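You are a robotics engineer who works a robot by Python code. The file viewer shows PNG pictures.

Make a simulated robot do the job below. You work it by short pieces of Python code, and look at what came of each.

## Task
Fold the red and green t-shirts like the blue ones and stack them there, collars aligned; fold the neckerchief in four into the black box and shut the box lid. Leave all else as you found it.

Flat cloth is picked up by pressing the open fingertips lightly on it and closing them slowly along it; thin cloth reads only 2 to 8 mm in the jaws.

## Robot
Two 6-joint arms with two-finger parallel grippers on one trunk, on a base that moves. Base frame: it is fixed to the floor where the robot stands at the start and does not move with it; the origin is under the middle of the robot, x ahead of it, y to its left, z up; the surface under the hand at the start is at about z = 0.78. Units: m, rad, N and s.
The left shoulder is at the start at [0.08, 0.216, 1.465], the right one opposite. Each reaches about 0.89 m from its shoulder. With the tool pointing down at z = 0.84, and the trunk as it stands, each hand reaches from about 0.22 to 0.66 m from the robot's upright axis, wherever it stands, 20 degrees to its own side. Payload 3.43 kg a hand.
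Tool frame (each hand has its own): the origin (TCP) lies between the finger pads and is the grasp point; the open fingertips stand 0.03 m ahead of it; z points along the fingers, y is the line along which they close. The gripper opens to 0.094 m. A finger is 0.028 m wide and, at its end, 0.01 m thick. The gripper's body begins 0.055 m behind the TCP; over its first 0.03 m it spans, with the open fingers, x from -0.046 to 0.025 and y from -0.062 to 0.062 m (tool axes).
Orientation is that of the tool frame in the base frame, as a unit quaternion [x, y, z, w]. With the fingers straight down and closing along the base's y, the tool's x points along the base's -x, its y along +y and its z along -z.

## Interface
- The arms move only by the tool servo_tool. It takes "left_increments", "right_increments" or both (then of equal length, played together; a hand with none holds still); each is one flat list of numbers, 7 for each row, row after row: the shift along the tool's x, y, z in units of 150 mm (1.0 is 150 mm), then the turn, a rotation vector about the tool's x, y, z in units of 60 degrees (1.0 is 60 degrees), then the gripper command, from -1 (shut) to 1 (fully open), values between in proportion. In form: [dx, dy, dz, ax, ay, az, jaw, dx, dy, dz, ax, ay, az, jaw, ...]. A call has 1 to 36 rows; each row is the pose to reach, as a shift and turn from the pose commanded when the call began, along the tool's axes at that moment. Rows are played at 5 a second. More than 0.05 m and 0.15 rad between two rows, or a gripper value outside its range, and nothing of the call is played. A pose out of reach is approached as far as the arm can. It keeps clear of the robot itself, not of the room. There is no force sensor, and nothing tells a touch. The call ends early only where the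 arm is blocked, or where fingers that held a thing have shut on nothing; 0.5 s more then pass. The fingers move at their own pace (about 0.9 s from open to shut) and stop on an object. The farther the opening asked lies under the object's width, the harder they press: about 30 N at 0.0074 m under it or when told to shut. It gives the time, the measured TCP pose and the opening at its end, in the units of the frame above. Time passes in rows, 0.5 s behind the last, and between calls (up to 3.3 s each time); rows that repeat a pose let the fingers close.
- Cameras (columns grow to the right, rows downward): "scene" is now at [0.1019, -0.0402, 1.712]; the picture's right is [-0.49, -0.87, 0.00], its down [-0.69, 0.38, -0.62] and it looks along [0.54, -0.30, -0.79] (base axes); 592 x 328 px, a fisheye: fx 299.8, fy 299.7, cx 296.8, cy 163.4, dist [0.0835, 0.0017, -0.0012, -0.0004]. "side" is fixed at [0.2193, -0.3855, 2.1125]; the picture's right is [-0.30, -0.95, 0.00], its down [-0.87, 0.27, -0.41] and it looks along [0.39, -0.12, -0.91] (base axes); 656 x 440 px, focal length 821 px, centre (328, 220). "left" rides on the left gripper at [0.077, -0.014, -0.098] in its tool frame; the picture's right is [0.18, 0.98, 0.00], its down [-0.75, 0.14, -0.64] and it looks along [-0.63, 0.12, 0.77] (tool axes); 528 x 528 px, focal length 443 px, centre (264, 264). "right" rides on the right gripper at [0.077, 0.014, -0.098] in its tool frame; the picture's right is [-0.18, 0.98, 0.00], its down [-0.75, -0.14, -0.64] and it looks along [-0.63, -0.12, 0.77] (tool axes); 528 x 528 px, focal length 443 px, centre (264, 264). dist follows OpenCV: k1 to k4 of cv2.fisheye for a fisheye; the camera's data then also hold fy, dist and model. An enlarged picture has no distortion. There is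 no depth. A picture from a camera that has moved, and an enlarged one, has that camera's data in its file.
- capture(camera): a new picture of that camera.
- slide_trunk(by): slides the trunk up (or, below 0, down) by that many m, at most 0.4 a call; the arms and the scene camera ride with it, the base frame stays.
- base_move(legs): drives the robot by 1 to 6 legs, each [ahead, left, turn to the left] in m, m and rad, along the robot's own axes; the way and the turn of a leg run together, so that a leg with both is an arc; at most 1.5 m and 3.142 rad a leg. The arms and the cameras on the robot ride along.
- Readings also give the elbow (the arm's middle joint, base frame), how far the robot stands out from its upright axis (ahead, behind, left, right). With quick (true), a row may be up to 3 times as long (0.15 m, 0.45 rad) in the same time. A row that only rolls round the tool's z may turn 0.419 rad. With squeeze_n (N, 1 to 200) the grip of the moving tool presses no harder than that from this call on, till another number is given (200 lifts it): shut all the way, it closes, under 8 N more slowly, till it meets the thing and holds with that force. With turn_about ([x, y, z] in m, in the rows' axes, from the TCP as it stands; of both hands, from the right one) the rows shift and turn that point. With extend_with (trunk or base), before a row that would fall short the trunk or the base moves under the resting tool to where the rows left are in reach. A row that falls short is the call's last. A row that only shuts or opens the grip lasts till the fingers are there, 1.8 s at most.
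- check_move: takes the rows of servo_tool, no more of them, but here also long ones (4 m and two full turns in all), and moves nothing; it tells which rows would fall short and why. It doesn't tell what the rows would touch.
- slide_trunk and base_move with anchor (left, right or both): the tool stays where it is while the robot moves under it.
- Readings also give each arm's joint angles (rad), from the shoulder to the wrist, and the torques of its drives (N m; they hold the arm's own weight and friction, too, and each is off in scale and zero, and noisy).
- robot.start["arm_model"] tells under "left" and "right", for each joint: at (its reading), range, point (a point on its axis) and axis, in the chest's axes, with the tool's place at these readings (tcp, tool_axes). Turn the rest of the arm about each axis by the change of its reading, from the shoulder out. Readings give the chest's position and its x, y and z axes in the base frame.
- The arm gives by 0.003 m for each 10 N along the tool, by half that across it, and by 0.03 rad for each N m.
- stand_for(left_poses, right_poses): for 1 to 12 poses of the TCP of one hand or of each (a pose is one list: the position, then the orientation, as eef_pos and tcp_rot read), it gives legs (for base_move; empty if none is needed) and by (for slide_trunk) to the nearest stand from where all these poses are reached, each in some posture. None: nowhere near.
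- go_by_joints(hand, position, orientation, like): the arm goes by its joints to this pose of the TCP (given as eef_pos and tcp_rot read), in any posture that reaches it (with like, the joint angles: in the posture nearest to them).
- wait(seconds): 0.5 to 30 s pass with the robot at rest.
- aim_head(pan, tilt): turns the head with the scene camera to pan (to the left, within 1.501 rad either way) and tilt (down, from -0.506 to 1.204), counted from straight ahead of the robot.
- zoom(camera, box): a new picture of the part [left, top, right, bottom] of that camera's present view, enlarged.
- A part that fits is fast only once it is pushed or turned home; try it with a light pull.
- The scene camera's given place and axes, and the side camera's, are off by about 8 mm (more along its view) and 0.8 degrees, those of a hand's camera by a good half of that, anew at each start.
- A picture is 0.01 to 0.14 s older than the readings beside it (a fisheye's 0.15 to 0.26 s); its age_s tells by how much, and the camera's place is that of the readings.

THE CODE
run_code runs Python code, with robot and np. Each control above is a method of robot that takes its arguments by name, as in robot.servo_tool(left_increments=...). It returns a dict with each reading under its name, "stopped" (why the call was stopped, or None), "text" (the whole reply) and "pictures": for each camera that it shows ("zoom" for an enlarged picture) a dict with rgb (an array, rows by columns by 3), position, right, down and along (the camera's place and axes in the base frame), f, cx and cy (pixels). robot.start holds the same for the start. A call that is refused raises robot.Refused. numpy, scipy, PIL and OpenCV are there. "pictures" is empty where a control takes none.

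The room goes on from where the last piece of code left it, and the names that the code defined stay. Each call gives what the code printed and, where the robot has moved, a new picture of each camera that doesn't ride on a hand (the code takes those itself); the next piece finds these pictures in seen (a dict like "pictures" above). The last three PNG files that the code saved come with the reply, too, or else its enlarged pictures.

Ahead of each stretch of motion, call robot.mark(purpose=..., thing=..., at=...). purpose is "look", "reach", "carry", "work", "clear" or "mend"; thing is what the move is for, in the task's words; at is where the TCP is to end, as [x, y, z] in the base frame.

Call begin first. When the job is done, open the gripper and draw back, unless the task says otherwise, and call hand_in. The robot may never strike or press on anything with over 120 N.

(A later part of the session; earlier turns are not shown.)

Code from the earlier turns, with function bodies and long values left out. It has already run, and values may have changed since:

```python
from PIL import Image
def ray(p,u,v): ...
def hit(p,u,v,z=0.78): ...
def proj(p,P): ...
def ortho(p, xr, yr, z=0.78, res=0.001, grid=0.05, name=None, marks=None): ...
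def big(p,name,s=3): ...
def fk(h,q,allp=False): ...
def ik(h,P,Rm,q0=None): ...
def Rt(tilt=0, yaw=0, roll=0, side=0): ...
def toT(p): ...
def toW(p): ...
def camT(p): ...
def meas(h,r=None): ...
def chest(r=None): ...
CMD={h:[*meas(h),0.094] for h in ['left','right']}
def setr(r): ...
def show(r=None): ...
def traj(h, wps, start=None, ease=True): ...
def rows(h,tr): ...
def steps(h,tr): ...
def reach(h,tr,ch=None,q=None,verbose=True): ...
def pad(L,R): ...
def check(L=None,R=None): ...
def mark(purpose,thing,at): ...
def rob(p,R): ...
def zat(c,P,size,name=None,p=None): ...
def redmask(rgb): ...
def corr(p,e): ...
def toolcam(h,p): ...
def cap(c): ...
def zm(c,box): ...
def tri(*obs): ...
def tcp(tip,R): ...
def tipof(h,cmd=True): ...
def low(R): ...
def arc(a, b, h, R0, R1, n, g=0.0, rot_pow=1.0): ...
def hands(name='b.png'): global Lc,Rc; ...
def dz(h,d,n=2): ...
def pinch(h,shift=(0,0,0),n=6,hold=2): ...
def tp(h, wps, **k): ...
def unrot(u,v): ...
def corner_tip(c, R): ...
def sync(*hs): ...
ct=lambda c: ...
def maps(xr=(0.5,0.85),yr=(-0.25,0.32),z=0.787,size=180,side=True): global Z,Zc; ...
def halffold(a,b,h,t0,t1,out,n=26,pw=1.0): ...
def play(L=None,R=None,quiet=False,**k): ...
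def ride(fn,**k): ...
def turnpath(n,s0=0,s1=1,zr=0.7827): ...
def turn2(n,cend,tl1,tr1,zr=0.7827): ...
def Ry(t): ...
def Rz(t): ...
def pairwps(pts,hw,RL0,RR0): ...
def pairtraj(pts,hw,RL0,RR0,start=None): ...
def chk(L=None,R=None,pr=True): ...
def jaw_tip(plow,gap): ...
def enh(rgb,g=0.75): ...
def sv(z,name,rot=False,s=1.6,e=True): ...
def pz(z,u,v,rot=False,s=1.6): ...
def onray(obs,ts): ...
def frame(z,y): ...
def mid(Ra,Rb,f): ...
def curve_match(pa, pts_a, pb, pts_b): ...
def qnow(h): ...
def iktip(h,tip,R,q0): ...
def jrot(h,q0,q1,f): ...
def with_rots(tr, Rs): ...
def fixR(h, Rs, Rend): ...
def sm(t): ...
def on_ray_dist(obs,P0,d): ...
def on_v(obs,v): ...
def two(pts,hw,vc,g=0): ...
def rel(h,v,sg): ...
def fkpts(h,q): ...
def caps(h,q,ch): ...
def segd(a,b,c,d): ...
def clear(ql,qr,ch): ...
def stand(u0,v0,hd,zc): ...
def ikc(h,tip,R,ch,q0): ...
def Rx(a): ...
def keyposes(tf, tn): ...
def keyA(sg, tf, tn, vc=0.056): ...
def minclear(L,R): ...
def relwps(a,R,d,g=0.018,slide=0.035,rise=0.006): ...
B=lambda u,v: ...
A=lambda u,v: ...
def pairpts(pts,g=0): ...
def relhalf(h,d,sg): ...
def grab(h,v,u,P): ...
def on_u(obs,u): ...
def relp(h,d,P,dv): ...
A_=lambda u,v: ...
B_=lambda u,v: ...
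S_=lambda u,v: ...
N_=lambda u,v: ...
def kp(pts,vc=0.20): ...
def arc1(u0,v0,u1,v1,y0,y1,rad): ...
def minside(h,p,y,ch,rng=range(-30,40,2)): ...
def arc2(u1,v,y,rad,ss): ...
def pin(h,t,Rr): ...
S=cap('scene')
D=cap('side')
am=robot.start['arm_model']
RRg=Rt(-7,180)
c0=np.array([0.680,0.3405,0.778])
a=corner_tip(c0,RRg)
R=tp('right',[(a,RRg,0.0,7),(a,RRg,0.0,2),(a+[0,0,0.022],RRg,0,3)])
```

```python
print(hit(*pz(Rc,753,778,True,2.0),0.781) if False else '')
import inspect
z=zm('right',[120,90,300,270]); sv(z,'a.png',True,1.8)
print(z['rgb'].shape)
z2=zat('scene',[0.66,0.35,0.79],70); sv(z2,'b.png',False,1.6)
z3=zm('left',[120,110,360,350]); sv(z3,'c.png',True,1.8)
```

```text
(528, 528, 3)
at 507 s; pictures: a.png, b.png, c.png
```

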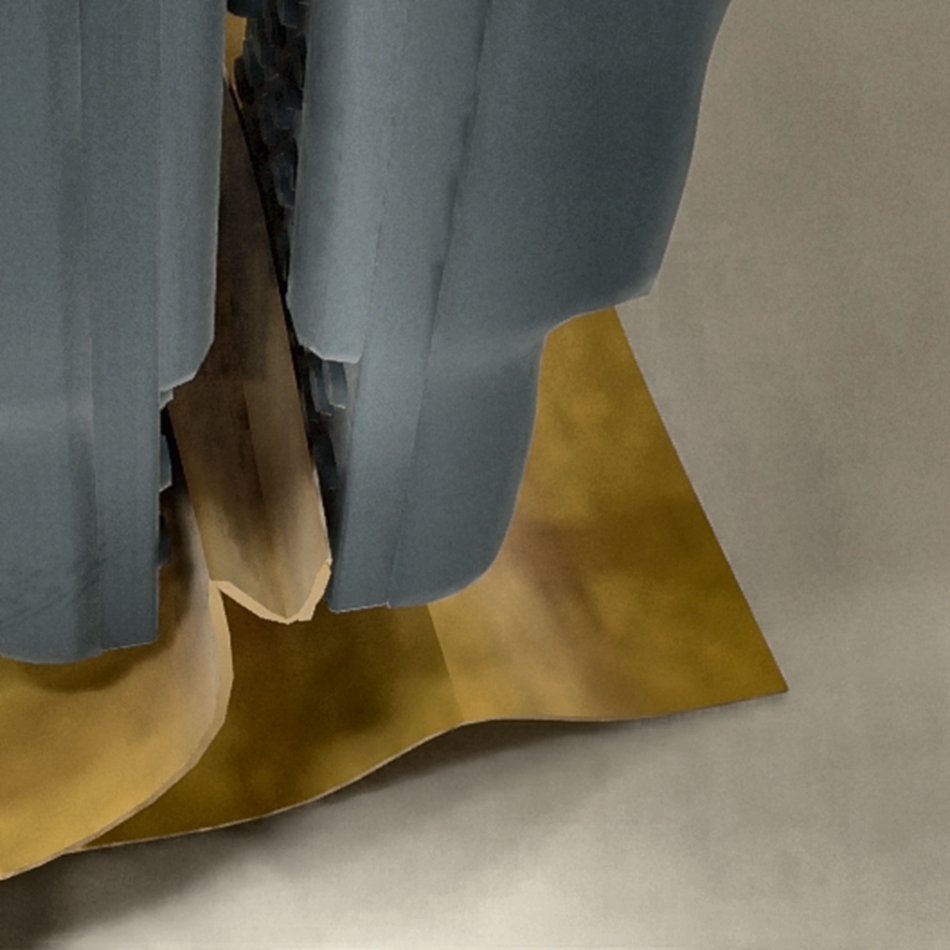

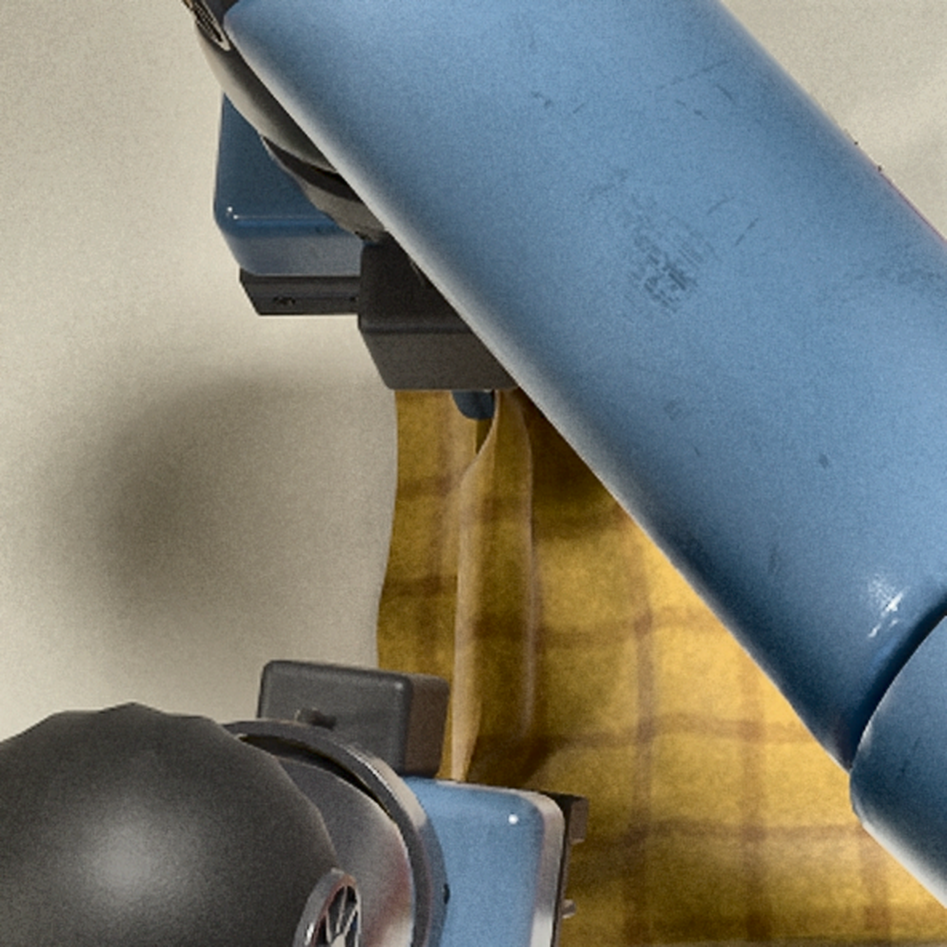

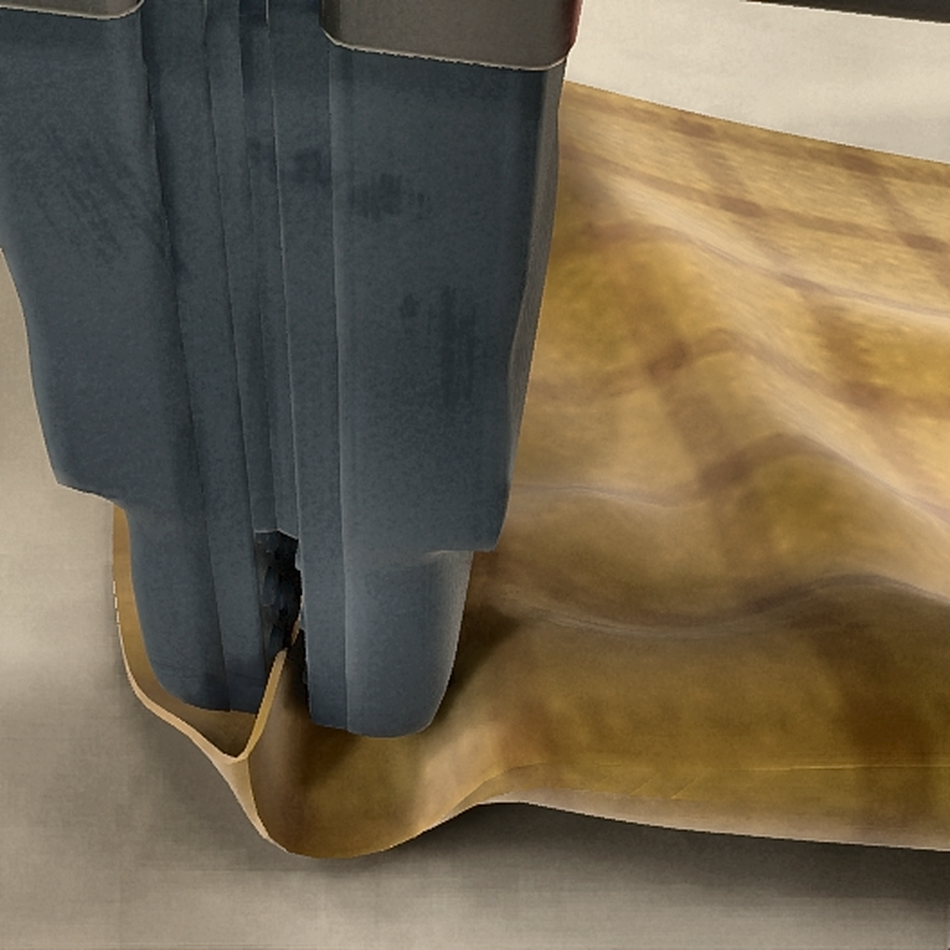

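```python
for zz in (0.781,0.79,0.80):
    print(zz,'corner',hit(*pz(z,788,690,True,1.8),zz).round(4),'ridge',hit(*pz(z,462,722,True,1.8),zz).round(4),'edge up',hit(*pz(z,613,307,True,1.8),zz).round(4),'e',hit(*pz(z,80,850,True,1.8),zz).round(4))
    print('   scene edge',hit(*pz(z2,397,395),zz).round(4),hit(*pz(z2,395,480),zz).round(4),hit(*pz(z2,378,620),zz).round(4))
print(tipof('right'),meas('right'))
for P in [(0.68,0.346,0.8),(0.68,0.356,0.8)]:
    print(np.array(proj(z2,np.array(P)))*1.6)
z4=zm('right',[130,200,330,400]); sv(z4,'a.png',True,1.8)
z5=zat('scene',[0.67,0.35,0.79],50); sv(z5,'b.png',False,1.6)
```

```text
0.781 corner [0.7058 0.3776 0.781 ] ridge [0.7043 0.3555 0.781 ] edge up [0.6764 0.3737 0.781 ] e [0.7082 0.3293 0.781 ]
   scene edge [0.6919 0.3778 0.781 ] [0.6666 0.3761 0.781 ] [0.6263 0.3769 0.781 ]
0.79 corner [0.7081 0.3746 0.79  ] ridge [0.7067 0.3537 0.79  ] edge up [0.6804 0.3709 0.79  ] e [0.7104 0.3291 0.79  ]
   scene edge [0.6866 0.3758 0.79  ] [0.6616 0.3741 0.79  ] [0.6218 0.3749 0.79  ]
0.8 corner [0.7107 0.3712 0.8   ] ridge [0.7093 0.3518 0.8   ] edge up [0.6849 0.3677 0.8   ] e [0.7128 0.3288 0.8   ]
   scene edge [0.6807 0.3736 0.8   ] [0.656 0.372 0.8  ] [0.6167 0.3727 0.8   ]
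[0.6929031 0.3405    0.8015843] (array([0.68626319, 0.34098188, 0.8327    ]), array([[ 0.99198902,  0.00742197,  0.12610588],
       [ 0.00704181, -0.99996922,  0.00346013],
       [ 0.12612768, -0.0025444 , -0.99201075]]))
[505.55081837 397.06658161]
[466.16032766 397.10876776]
at 507 s; pictures: a.png, b.png
```

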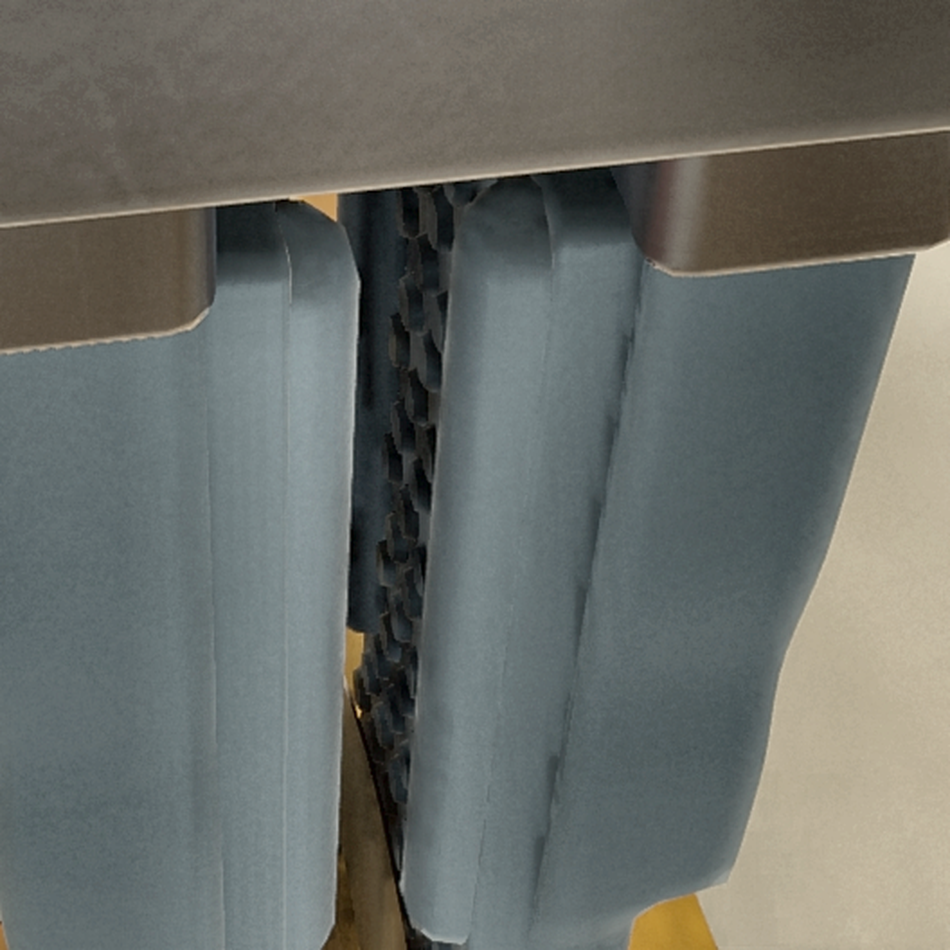

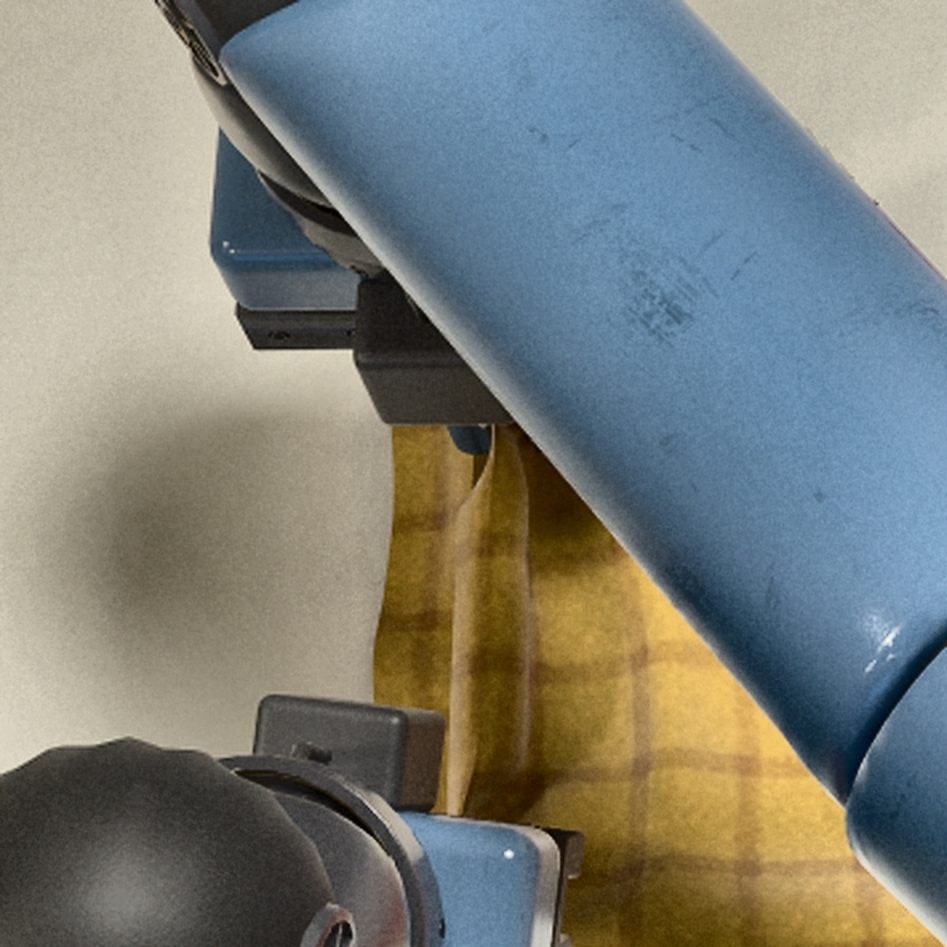

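```python
maps((0.48,0.78),(-0.06,0.42),0.783,170,side=False)
Zc=zm('side',[0,290,150,440]); sv(Zc,'c.png',False,1.6)
z6=zat('scene',[0.63,0.05,0.783],70); sv(z6,'b.png',False,1.6)
```

```text
at 507 s; pictures: a.png, c.png, b.png
```

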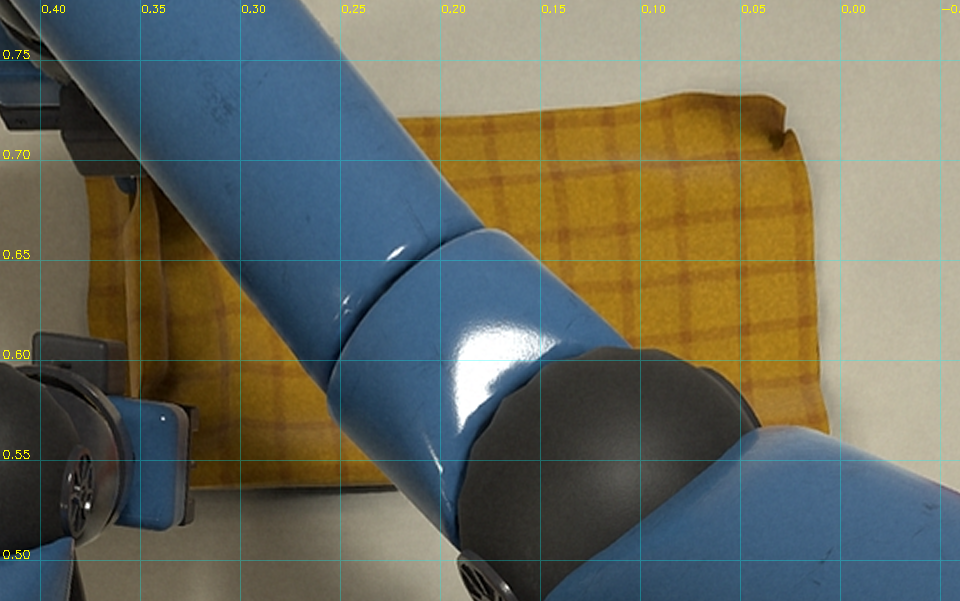

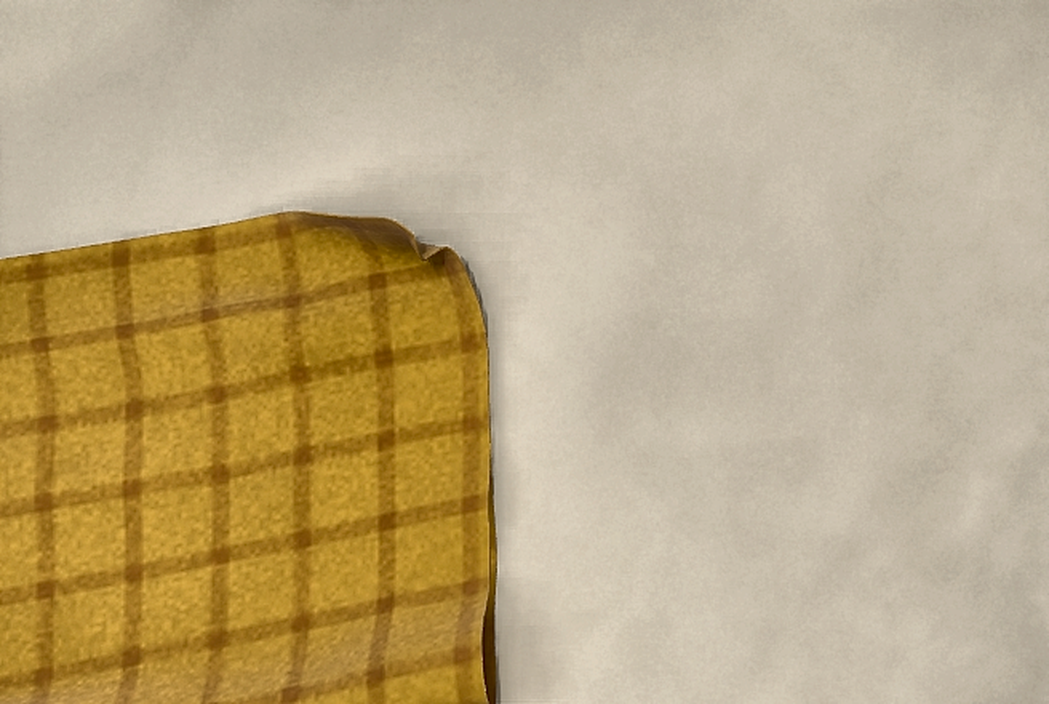

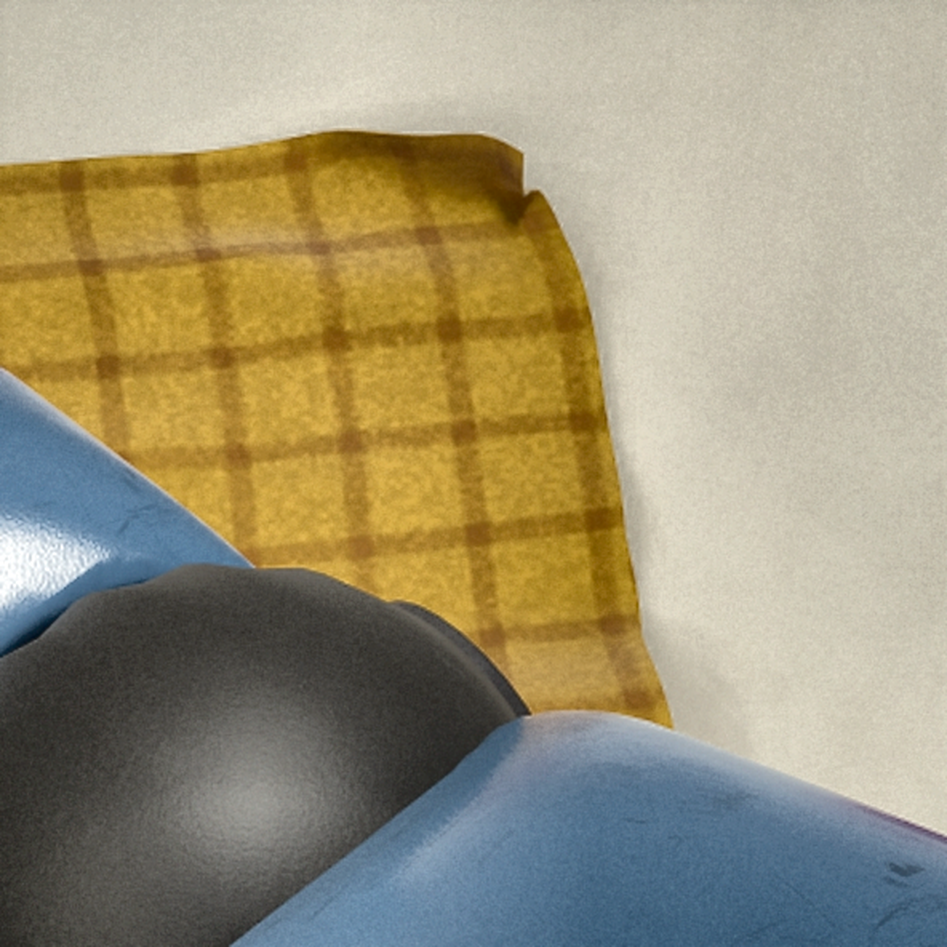

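```python
ch=chest(); ql0,qr0=qnow('left'),qnow('right')
for tl,tr in [(10,10),(5,5),(0,0),(15,10),(20,10),(10,3)]:
    ql,e1=ikc('left',np.array([0.553,0.195,0.782]),Rt(tl,0),ch,ql0); qr,e2=ikc('right',np.array([0.690,0.195,0.782]),Rt(-tr,180),ch,qr0)
    print(tl,tr,np.round(ql,2),round(e1,4),np.round(qr,2),round(e2,4),'clear',round(clear(ql,qr,ch),3))
print('now',clear(ql0,qr0,ch))
```

```text
10 10 [-0.63  0.06  0.    1.75 -0.1  -1.67  0.61] 0.0 [-0.44  0.37  0.    1.33 -0.07 -1.54 -2.7 ] 0.0 clear -0.043
5 5 [-0.6   0.1   0.    1.71 -0.05 -1.74  0.59] 0.0 [-0.43  0.43  0.    1.25 -0.04 -1.6  -2.71] 0.0 clear -0.044
0 0 [-0.57  0.15  0.    1.65 -0.   -1.8   0.57] 0.0 [-0.41  0.49  0.    1.15  0.   -1.64 -2.73] 0.0 clear -0.046
15 10 [-0.67  0.01  0.    1.79 -0.16 -1.6   0.64] 0.0 [-0.44  0.37  0.    1.33 -0.07 -1.54 -2.7 ] 0.0 clear -0.034
20 10 [-0.7  -0.03  0.    1.82 -0.22 -1.52  0.68] 0.0 [-0.44  0.37  0.    1.33 -0.07 -1.54 -2.7 ] 0.0 clear -0.024
10 3 [-0.63  0.06  0.    1.75 -0.1  -1.67  0.61] 0.0 [-0.42  0.45  0.    1.21 -0.02 -1.62 -2.72] 0.0 clear -0.034
now 0.0517404865726379
at 507 s; pictures: none, as the robot has not moved
```

```python
for v0 in (0.05,0.0,-0.05):
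  ch=stand(0.135,v0,0,1.333)
  for tl,tr in [(10,10),(15,10),(20,10),(20,5),(26,7)]:
    ql,e1=ikc('left',np.array([0.553,0.195,0.782]),Rt(tl,0),ch,ql0); qr,e2=ikc('right',np.array([0.690,0.195,0.782]),Rt(-tr,180),ch,qr0)
    A=caps('left',ql,ch);B=caps('right',qr,ch)
    dd=sorted([(round(segd(a,b,c,d)-r-s,3),i,j) for i,(a,b,r) in enumerate(A) for j,(c,d,s) in enumerate(B)])[:3]
    print(v0,tl,tr,np.round(ql,2),round(e1,4),np.round(qr,2),round(e2,4),dd)
```

```text
0.05 10 10 [-0.23 -0.13  0.    1.96 -0.04 -1.66  0.23] 0.0 [-0.69  0.65  0.    0.86 -0.11 -1.38 -2.44] 0.0 [(np.float64(-0.012), 2, 1), (np.float64(-0.01), 1, 1), (np.float64(0.031), 2, 2)]
0.05 15 10 [-0.25 -0.19  0.    2.   -0.06 -1.55  0.24] 0.0 [-0.69  0.65  0.    0.86 -0.11 -1.38 -2.44] 0.0 [(np.float64(0.001), 2, 1), (np.float64(0.003), 1, 1), (np.float64(0.042), 2, 2)]
0.05 20 10 [-0.27 -0.24  0.    2.02 -0.09 -1.45  0.26] 0.0 [-0.69  0.65  0.    0.86 -0.11 -1.38 -2.44] 0.0 [(np.float64(0.016), 2, 1), (np.float64(0.018), 1, 1), (np.float64(0.054), 2, 2)]
0.05 20 5 [-0.27 -0.24  0.    2.02 -0.09 -1.45  0.26] 0.0 [-0.67  0.73  0.    0.74 -0.05 -1.39 -2.46] 0.0 [(np.float64(0.029), 2, 1), (np.float64(0.031), 1, 1), (np.float64(0.066), 2, 2)]
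0.05 26 7 [-0.29 -0.31  0.    2.04 -0.13 -1.3   0.3 ] 0.0 [-0.68  0.7   0.    0.79 -0.08 -1.39 -2.45] 0.0 [(np.float64(0.042), 2, 1), (np.float64(0.044), 1, 1), (np.float64(0.074), 2, 2)]
0.0 10 10 [-0.07 -0.15  0.    1.98 -0.01 -1.65  0.07] 0.0 [-0.76  0.85  0.    0.49 -0.13 -1.21 -2.35] 0.0 [(np.float64(-0.002), 2, 1), (np.float64(0.0), 1, 1), (np.float64(0.031), 2, 2)]
0.0 15 10 [-0.07 -0.21  0.    2.02 -0.02 -1.54  0.07] 0.0 [-0.76  0.85  0.    0.49 -0.13 -1.21 -2.35] 0.0 [(np.float64(0.015), 2, 1), (np.float64(0.017), 1, 1), (np.float64(0.042), 2, 2)]
0.0 20 10 [-0.08 -0.27  0.    2.04 -0.03 -1.43  0.08] 0.0 [-0.76  0.85  0.    0.49 -0.13 -1.21 -2.35] 0.0 [(np.float64(0.031), 2, 1), (np.float64(0.033), 1, 1), (np.float64(0.054), 2, 2)]
0.0 20 5 [-0.08 -0.27  0.    2.04 -0.03 -1.43  0.08] 0.0 [-0.73  0.99  0.    0.22 -0.06 -1.13 -2.38] 0.0044 [(np.float64(0.051), 2, 1), (np.float64(0.053), 1, 1), (np.float64(0.063), 2, 2)]
0.0 26 7 [-0.09 -0.33  0.    2.07 -0.04 -1.28  0.09] 0.0 [-0.74  0.99  0.    0.22 -0.09 -1.11 -2.36] 0.0006 [(np.float64(0.068), 2, 1), (np.float64(0.07), 1, 1), (np.float64(0.074), 2, 2)]
-0.05 10 10 [ 0.1  -0.15  0.    1.98  0.02 -1.65 -0.09] 0.0 [-0.81  0.99  0.    0.22 -0.14 -1.03 -2.27] 0.0194 [(np.float64(0.005), 2, 1), (np.float64(0.007), 1, 1), (np.float64(0.017), 2, 2)]
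-0.05 15 10 [ 0.1  -0.21  0.    2.01  0.03 -1.55 -0.1 ] 0.0 [-0.81  0.99  0.    0.22 -0.14 -1.03 -2.27] 0.0194 [(np.float64(0.023), 2, 1), (np.float64(0.025), 1, 1), (np.float64(0.031), 2, 2)]
-0.05 20 10 [ 0.11 -0.26  0.    2.04  0.04 -1.43 -0.11] 0.0 [-0.81  0.99  0.    0.22 -0.14 -1.03 -2.27] 0.0194 [(np.float64(0.04), 2, 1), (np.float64(0.042), 1, 1), (np.float64(0.042), 2, 2)]
-0.05 20 5 [ 0.11 -0.26  0.    2.04  0.04 -1.43 -0.11] 0.0 [-0.79  1.    0.    0.22 -0.07 -1.07 -2.33] 0.0277 [(np.float64(0.049), 2, 2), (np.float64(0.053), 2, 1), (np.float64(0.055), 1, 1)]
-0.05 26 7 [ 0.12 -0.33  0.    2.06  0.06 -1.28 -0.13] 0.0 [-0.8   1.    0.    0.22 -0.1  -1.05 -2.31] 0.0243 [(np.float64(0.06), 2, 2), (np.float64(0.064), 3, 2), (np.float64(0.069), 2, 1)]
at 507 s; pictures: none, as the robot has not moved
```

```python
RLg=CMD['left'][1].copy(); aL=tipof('left'); aR=tipof('right')
RLm=Rt(23,0); RRm=Rt(-7,180)
mark('mend','neckerchief',tcp([0.692,0.352,0.835],RRm))
b=np.array([aR[0],0.342,0.790])
R=tp('right',[(b,RRg,0,2),(b+[0,0.012,0],RRg,0.032,3),(b+[0,0.013,0.002],RRg,0.036,2),(np.array([0.692,0.352,0.835]),RRm,0.05,4)])
L=tp('left',[(aL,RLg,0,2),(aL+[0,-0.003,0],RLg,0.014,3),(aL+[0,-0.003,0.002],RLg,0.016,2),(np.array([0.548,0.349,0.835]),RLm,0.02,4)])
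minclear(L,R)
if chk(L,R):
    play(L,R); hands()
```

```text
clear [0.05 0.05 0.05 0.05 0.04 0.04 0.04 0.04 0.04 0.03 0.03] ik 0.0
every row is in reach
left at [0.5362 0.3499 0.8632] off cmd [-0.1  0.9  0.6] rot err [-0.4  0.2 -0.2] gap 0.0205 tq [3.0, 4.61, 0.13, 6.8, 0.05, 0.18, 0.21]
right at [0.686  0.352  0.8657] off cmd [-2.3 -0.   0.9] rot err [ 0.  -0.1  0.4] gap 0.0503 tq [-0.7, 19.86, -0.02, 7.36, -0.07, 0.13, 0.02]
stopped None | chest [0.131 0.201 1.333] clock 509.6
at 510 s; pictures: scene, side, b.png
```

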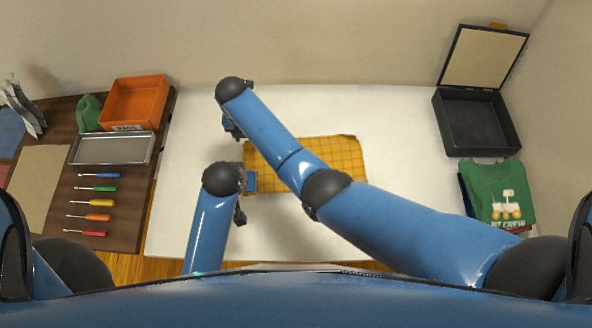

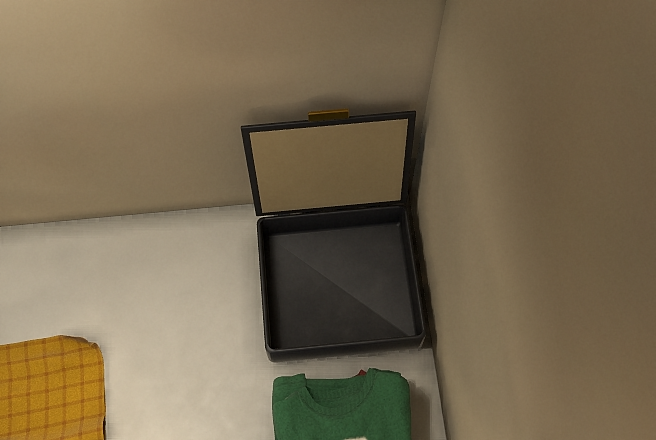

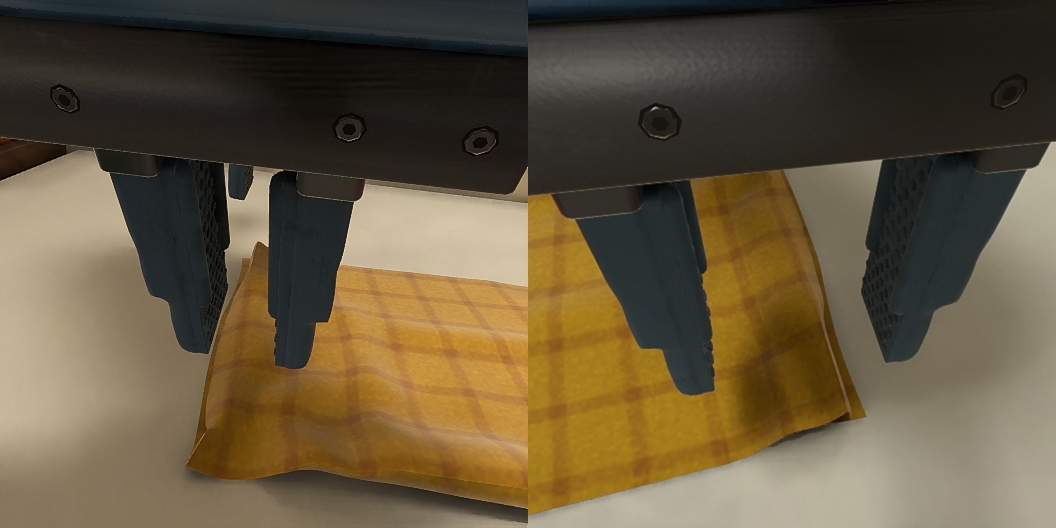

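```python
print('far-left corner',hit(*pz(Rc,866-528,417,True,1),0.782).round(4),'near-left corner',hit(*pz(Lc,187,467,True,1),0.783).round(4),'far-left by L',hit(*pz(Lc,243,258,True,1),0.782).round(4))
print('crease',hit(*pz(Lc,520,508,True,1),0.783).round(4),'far edge R',hit(*pz(Rc,5,513,True,1),0.785).round(4))
Zc=zm('side',[0,290,150,440])
for a_,b_ in [(488,350),(495,560),(490,700),(0,260),(290,212)]: print('side',hit(*pz(Zc,a_,b_),0.784).round(4))
z6=zat('scene',[0.63,0.05,0.783],70)
for a_,b_ in [(590,310),(640,620),(670,725),(0,165)]: print('scene',hit(*pz(z6,a_,b_),0.784).round(4))
print(chest())
```

```text
far-left corner [0.7057 0.3797 0.782 ] near-left corner [0.5287 0.366  0.783 ] far-left by L [0.7027 0.3813 0.782 ]
crease [0.5387 0.2463 0.783 ] far edge R [0.7186 0.2527 0.785 ]
side [0.6708 0.0119 0.784 ]
side [0.5967 0.008  0.784 ]
side [0.5494 0.0088 0.784 ]
side [0.7199 0.1855 0.784 ]
side [0.728  0.0834 0.784 ]
scene [0.6788 0.0143 0.784 ]
scene [0.5914 0.0105 0.784 ]
scene [0.5635 0.0061 0.784 ]
scene [0.7228 0.1645 0.784 ]
(array([0.13083368, 0.20060288, 1.3334    ]), array([[ 1.00001957e+00, -1.58360331e-03,  1.75316774e-04],
       [ 1.58360331e-03,  1.00001957e+00,  1.38794917e-04],
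       [-1.00000000e-04, -1.00000000e-04,  1.00000000e+00]]))
at 510 s; pictures: 848_zoom.png, 850_zoom.png
```

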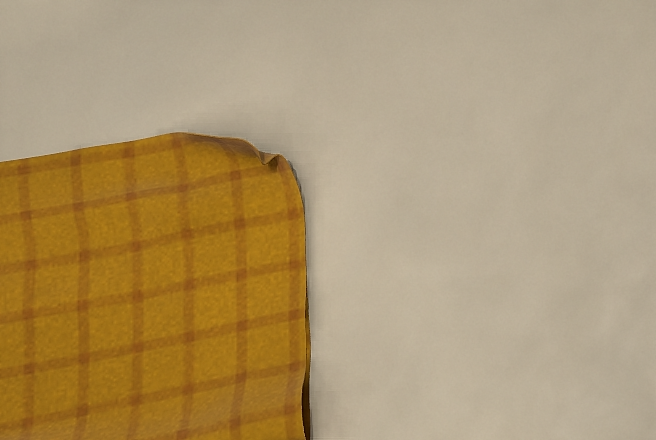

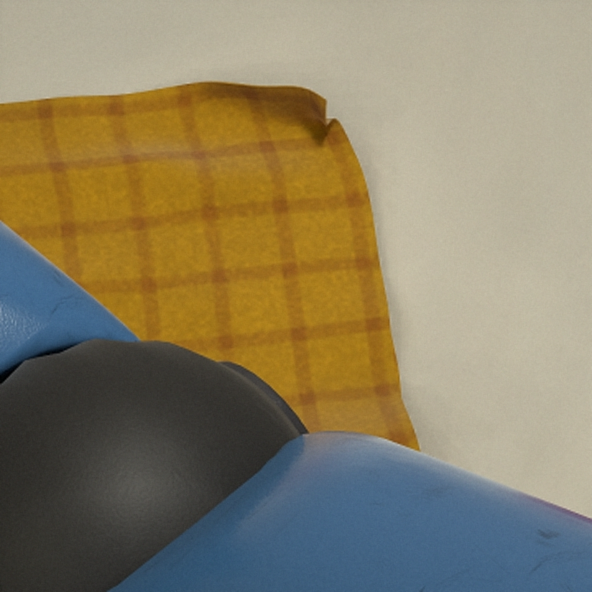

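```python
mark('reach','neckerchief',tcp([0.692,0.195,0.835],RRm))
ride(robot.base_move,legs=[[0.004,-0.159,0.0]]); show(); hands(); sv(Rc,'c.png',True,2.0); sv(Lc,'a.png',True,2.0)
```

```text
left at [0.5403 0.1881 0.8631] off cmd [0. 0. 0.] rot err [-0.3  0.2 -0.3] gap 0.0205 tq [2.12, 3.95, 0.06, 7.31, -0.15, 0.14, 0.28]
right at [0.69   0.19   0.8657] off cmd [0. 0. 0.] rot err [ 0.1 -0.3  0.4] gap 0.0503 tq [-0.88, 19.07, -0.17, 8.06, 0.07, 0.14, 0.0]
stopped None | chest [0.135 0.038 1.333] clock 511.6
at 512 s; pictures: scene, side, b.png, c.png, a.png
```

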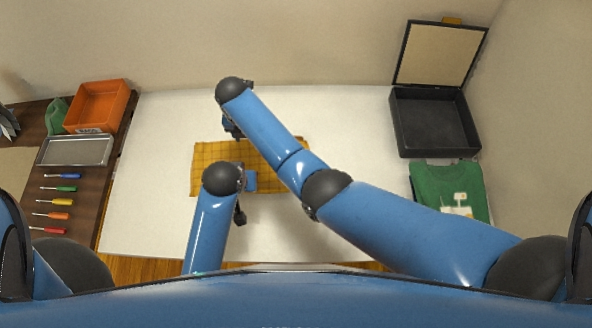

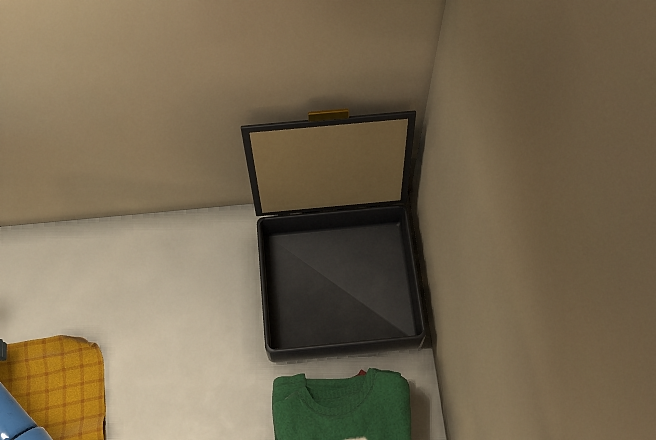

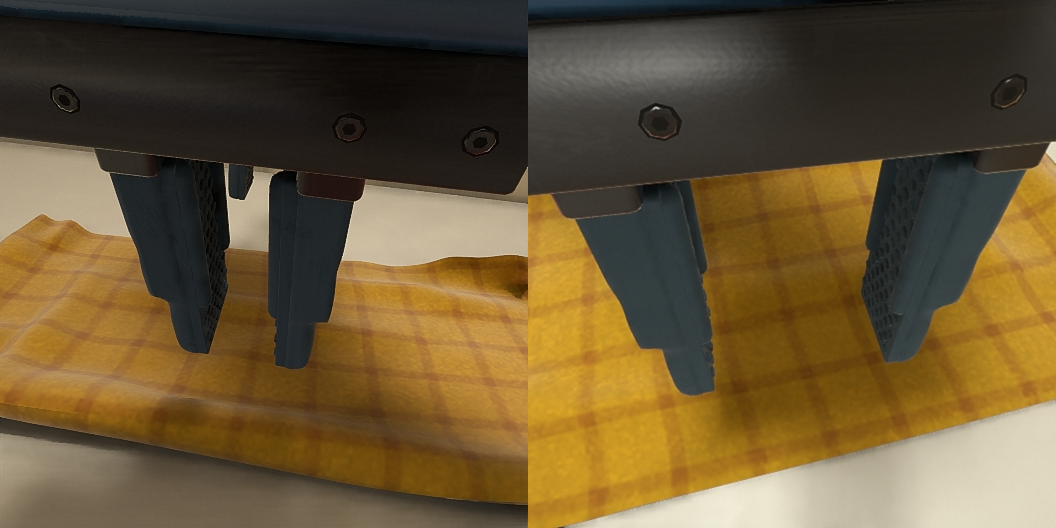

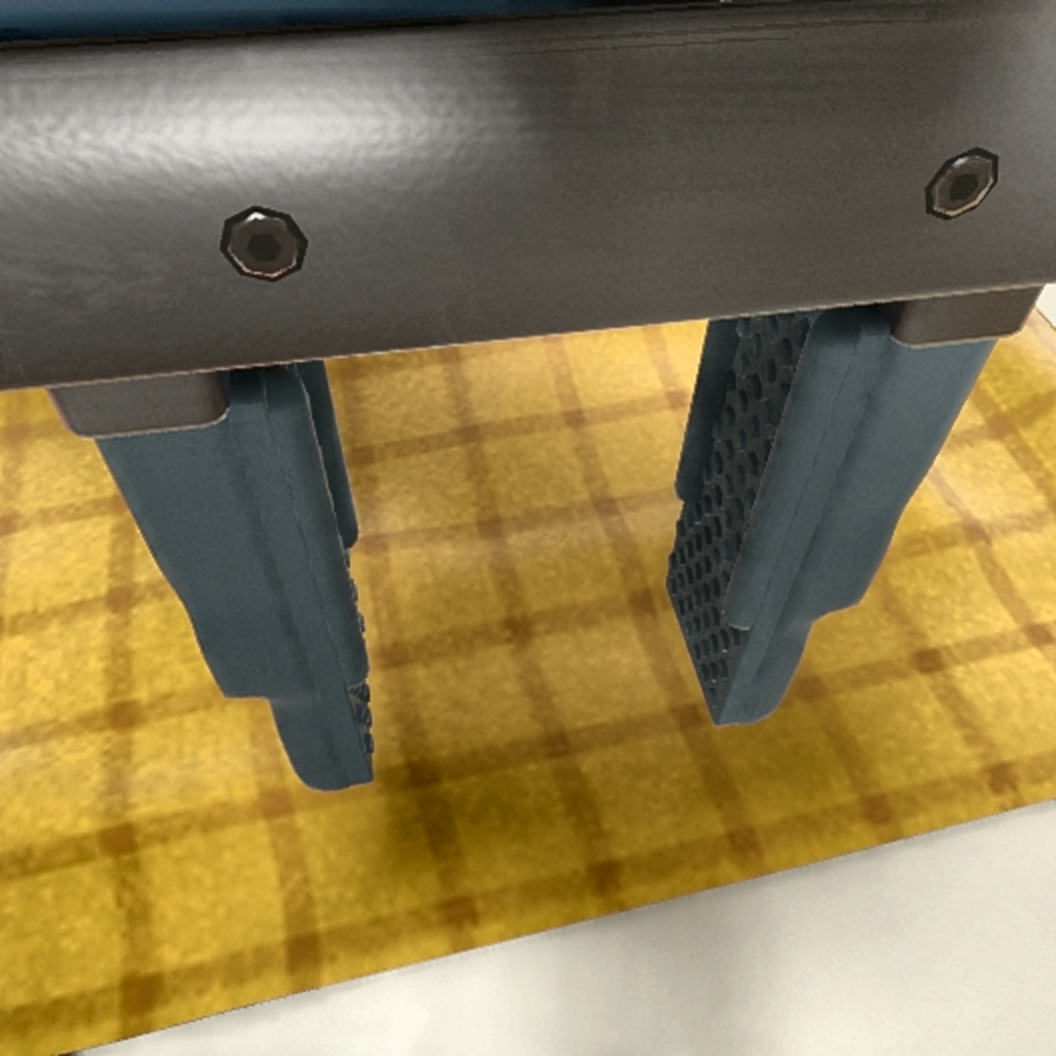

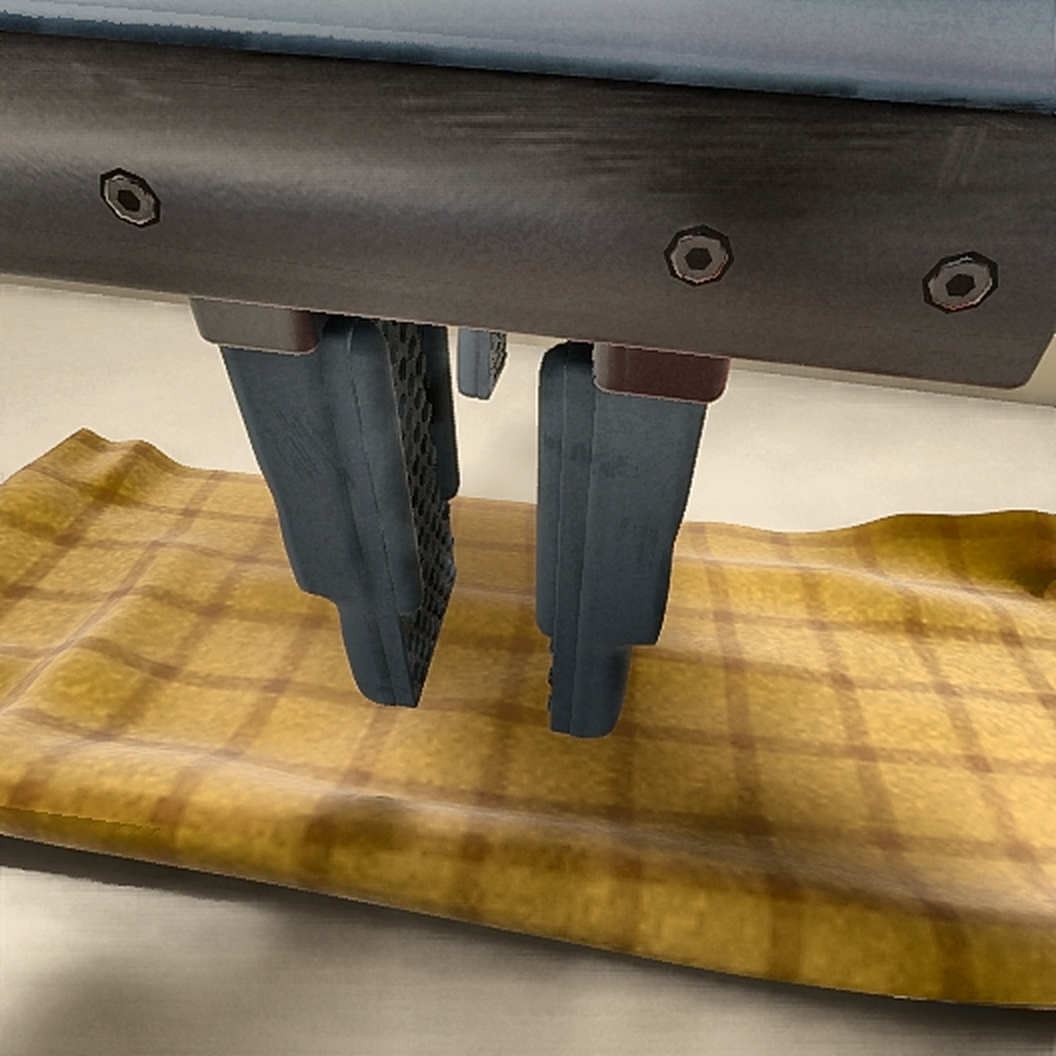

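```python
for a_,b_ in [(10,836),(300,880),(500,922),(750,975),(1040,1005)]: print('crease',hit(*pz(Lc,a_,b_,True,2),0.786).round(4))
for a_,b_ in [(80,1052),(320,988),(620,910),(1050,800)]: print('far',hit(*pz(Rc,a_,b_,True,2),0.785).round(4))
for a_,b_ in [(140,990),(305,950),(460,912),(605,877),(745,840),(875,808),(1000,775)]: print('stripe',hit(*pz(Rc,a_,b_,True,2),0.785).round(4))
for a_,b_ in [(175,800),(320,830),(480,860),(630,880),(780,895),(945,930)]: print('stripeL',hit(*pz(Lc,a_,b_,True,2),0.792).round(4))
maps((0.48,0.78),(-0.06,0.42),0.783,170,side=False)
```

```text
crease [0.536  0.2785 0.786 ]
crease [0.5387 0.2207 0.786 ]
crease [0.5379 0.1819 0.786 ]
crease [0.537  0.1365 0.786 ]
crease [0.5422 0.0856 0.786 ]
far [0.7289 0.1031 0.785 ]
far [0.726 0.145 0.785]
far [0.7225 0.2024 0.785 ]
far [0.717  0.2964 0.785 ]
stripe [0.7207 0.1128 0.785 ]
stripe [0.7192 0.1425 0.785 ]
stripe [0.7175 0.172  0.785 ]
stripe [0.716  0.2009 0.785 ]
stripe [0.7139 0.2305 0.785 ]
stripe [0.7123 0.2592 0.785 ]
stripe [0.7103 0.2884 0.785 ]
stripeL [0.5466 0.2496 0.792 ]
stripeL [0.5459 0.2194 0.792 ]
stripeL [0.5458 0.1877 0.792 ]
stripeL [0.5476 0.1593 0.792 ]
stripeL [0.5506 0.1313 0.792 ]
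stripeL [0.5495 0.1017 0.792 ]
at 512 s; pictures: a.png
```

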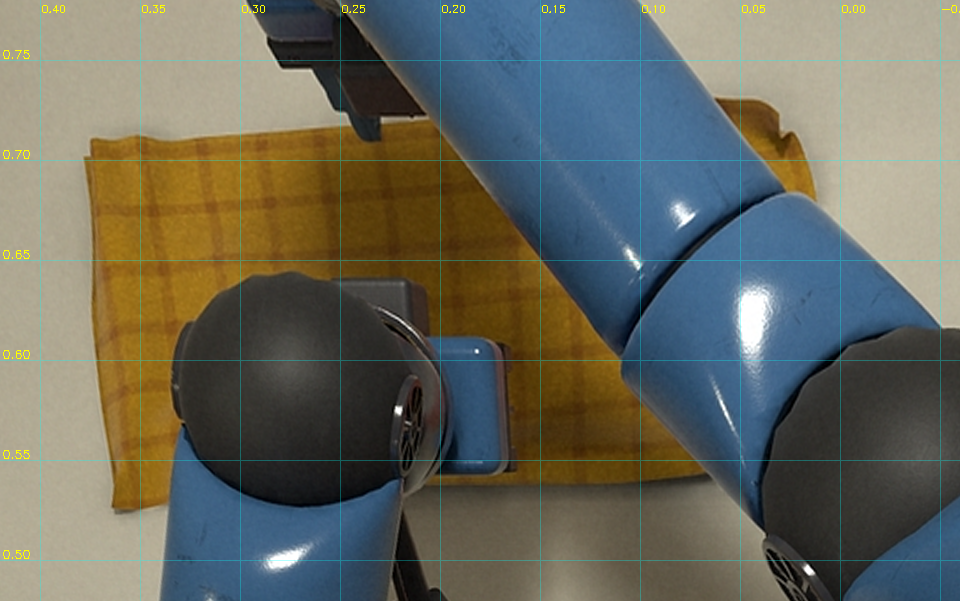

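```python
RLm=Rt(23,3.5); RRm=Rt(-7,183.5)
aL=corner_tip([0.551,0.186,0.779],RLm); aR=corner_tip([0.683,0.1945,0.779],RRm); print(aL,aR)
mark('reach','neckerchief',tcp(aR,RRm))
def seq(h,a,R_): return tp(h,[(a+[0,0,0.014],R_,0.05,4),(a,R_,0.05,3),(a,R_,0.05,1),(a,R_,0.0,9),(a,R_,0,2),(a+[0,0,0.032],R_,0,4)])
L=seq('left',aL,RLm); R=seq('right',aR,RRm)
minclear(L,R)
if chk(L,R):
    play(L,R); hands(); sv(Rc,'c.png',True,2.0); sv(Lc,'a.png',True,2.0)
```

```text
[0.56294424 0.18673054 0.7840795 ] [0.69587903 0.19528772 0.7805843 ]
clear [0.03 0.02 0.02 0.02 0.02 0.02 0.02 0.02 0.02 0.02 0.02 0.02 0.02 0.02
 0.02 0.02 0.02 0.02 0.02 0.02 0.02 0.02 0.02] ik 0.0
every row is in reach
left at [0.5513 0.1871 0.8438] off cmd [0.  1.1 0.1] rot err [-0.2  0.1 -0.4] gap 0.009 tq [2.73, 4.68, -0.28, 7.52, -0.12, 0.34, 0.28]
right at [0.6915 0.1965 0.8425] off cmd [-0.7  1.4  0.1] rot err [ 0.1 -0.4  0.3] gap 0.0095 tq [-0.62, 20.14, 0.04, 7.46, -0.09, 0.26, 0.04]
stopped None | chest [0.135 0.041 1.333] clock 518.2
at 518 s; pictures: scene, side, b.png, c.png, a.png
```

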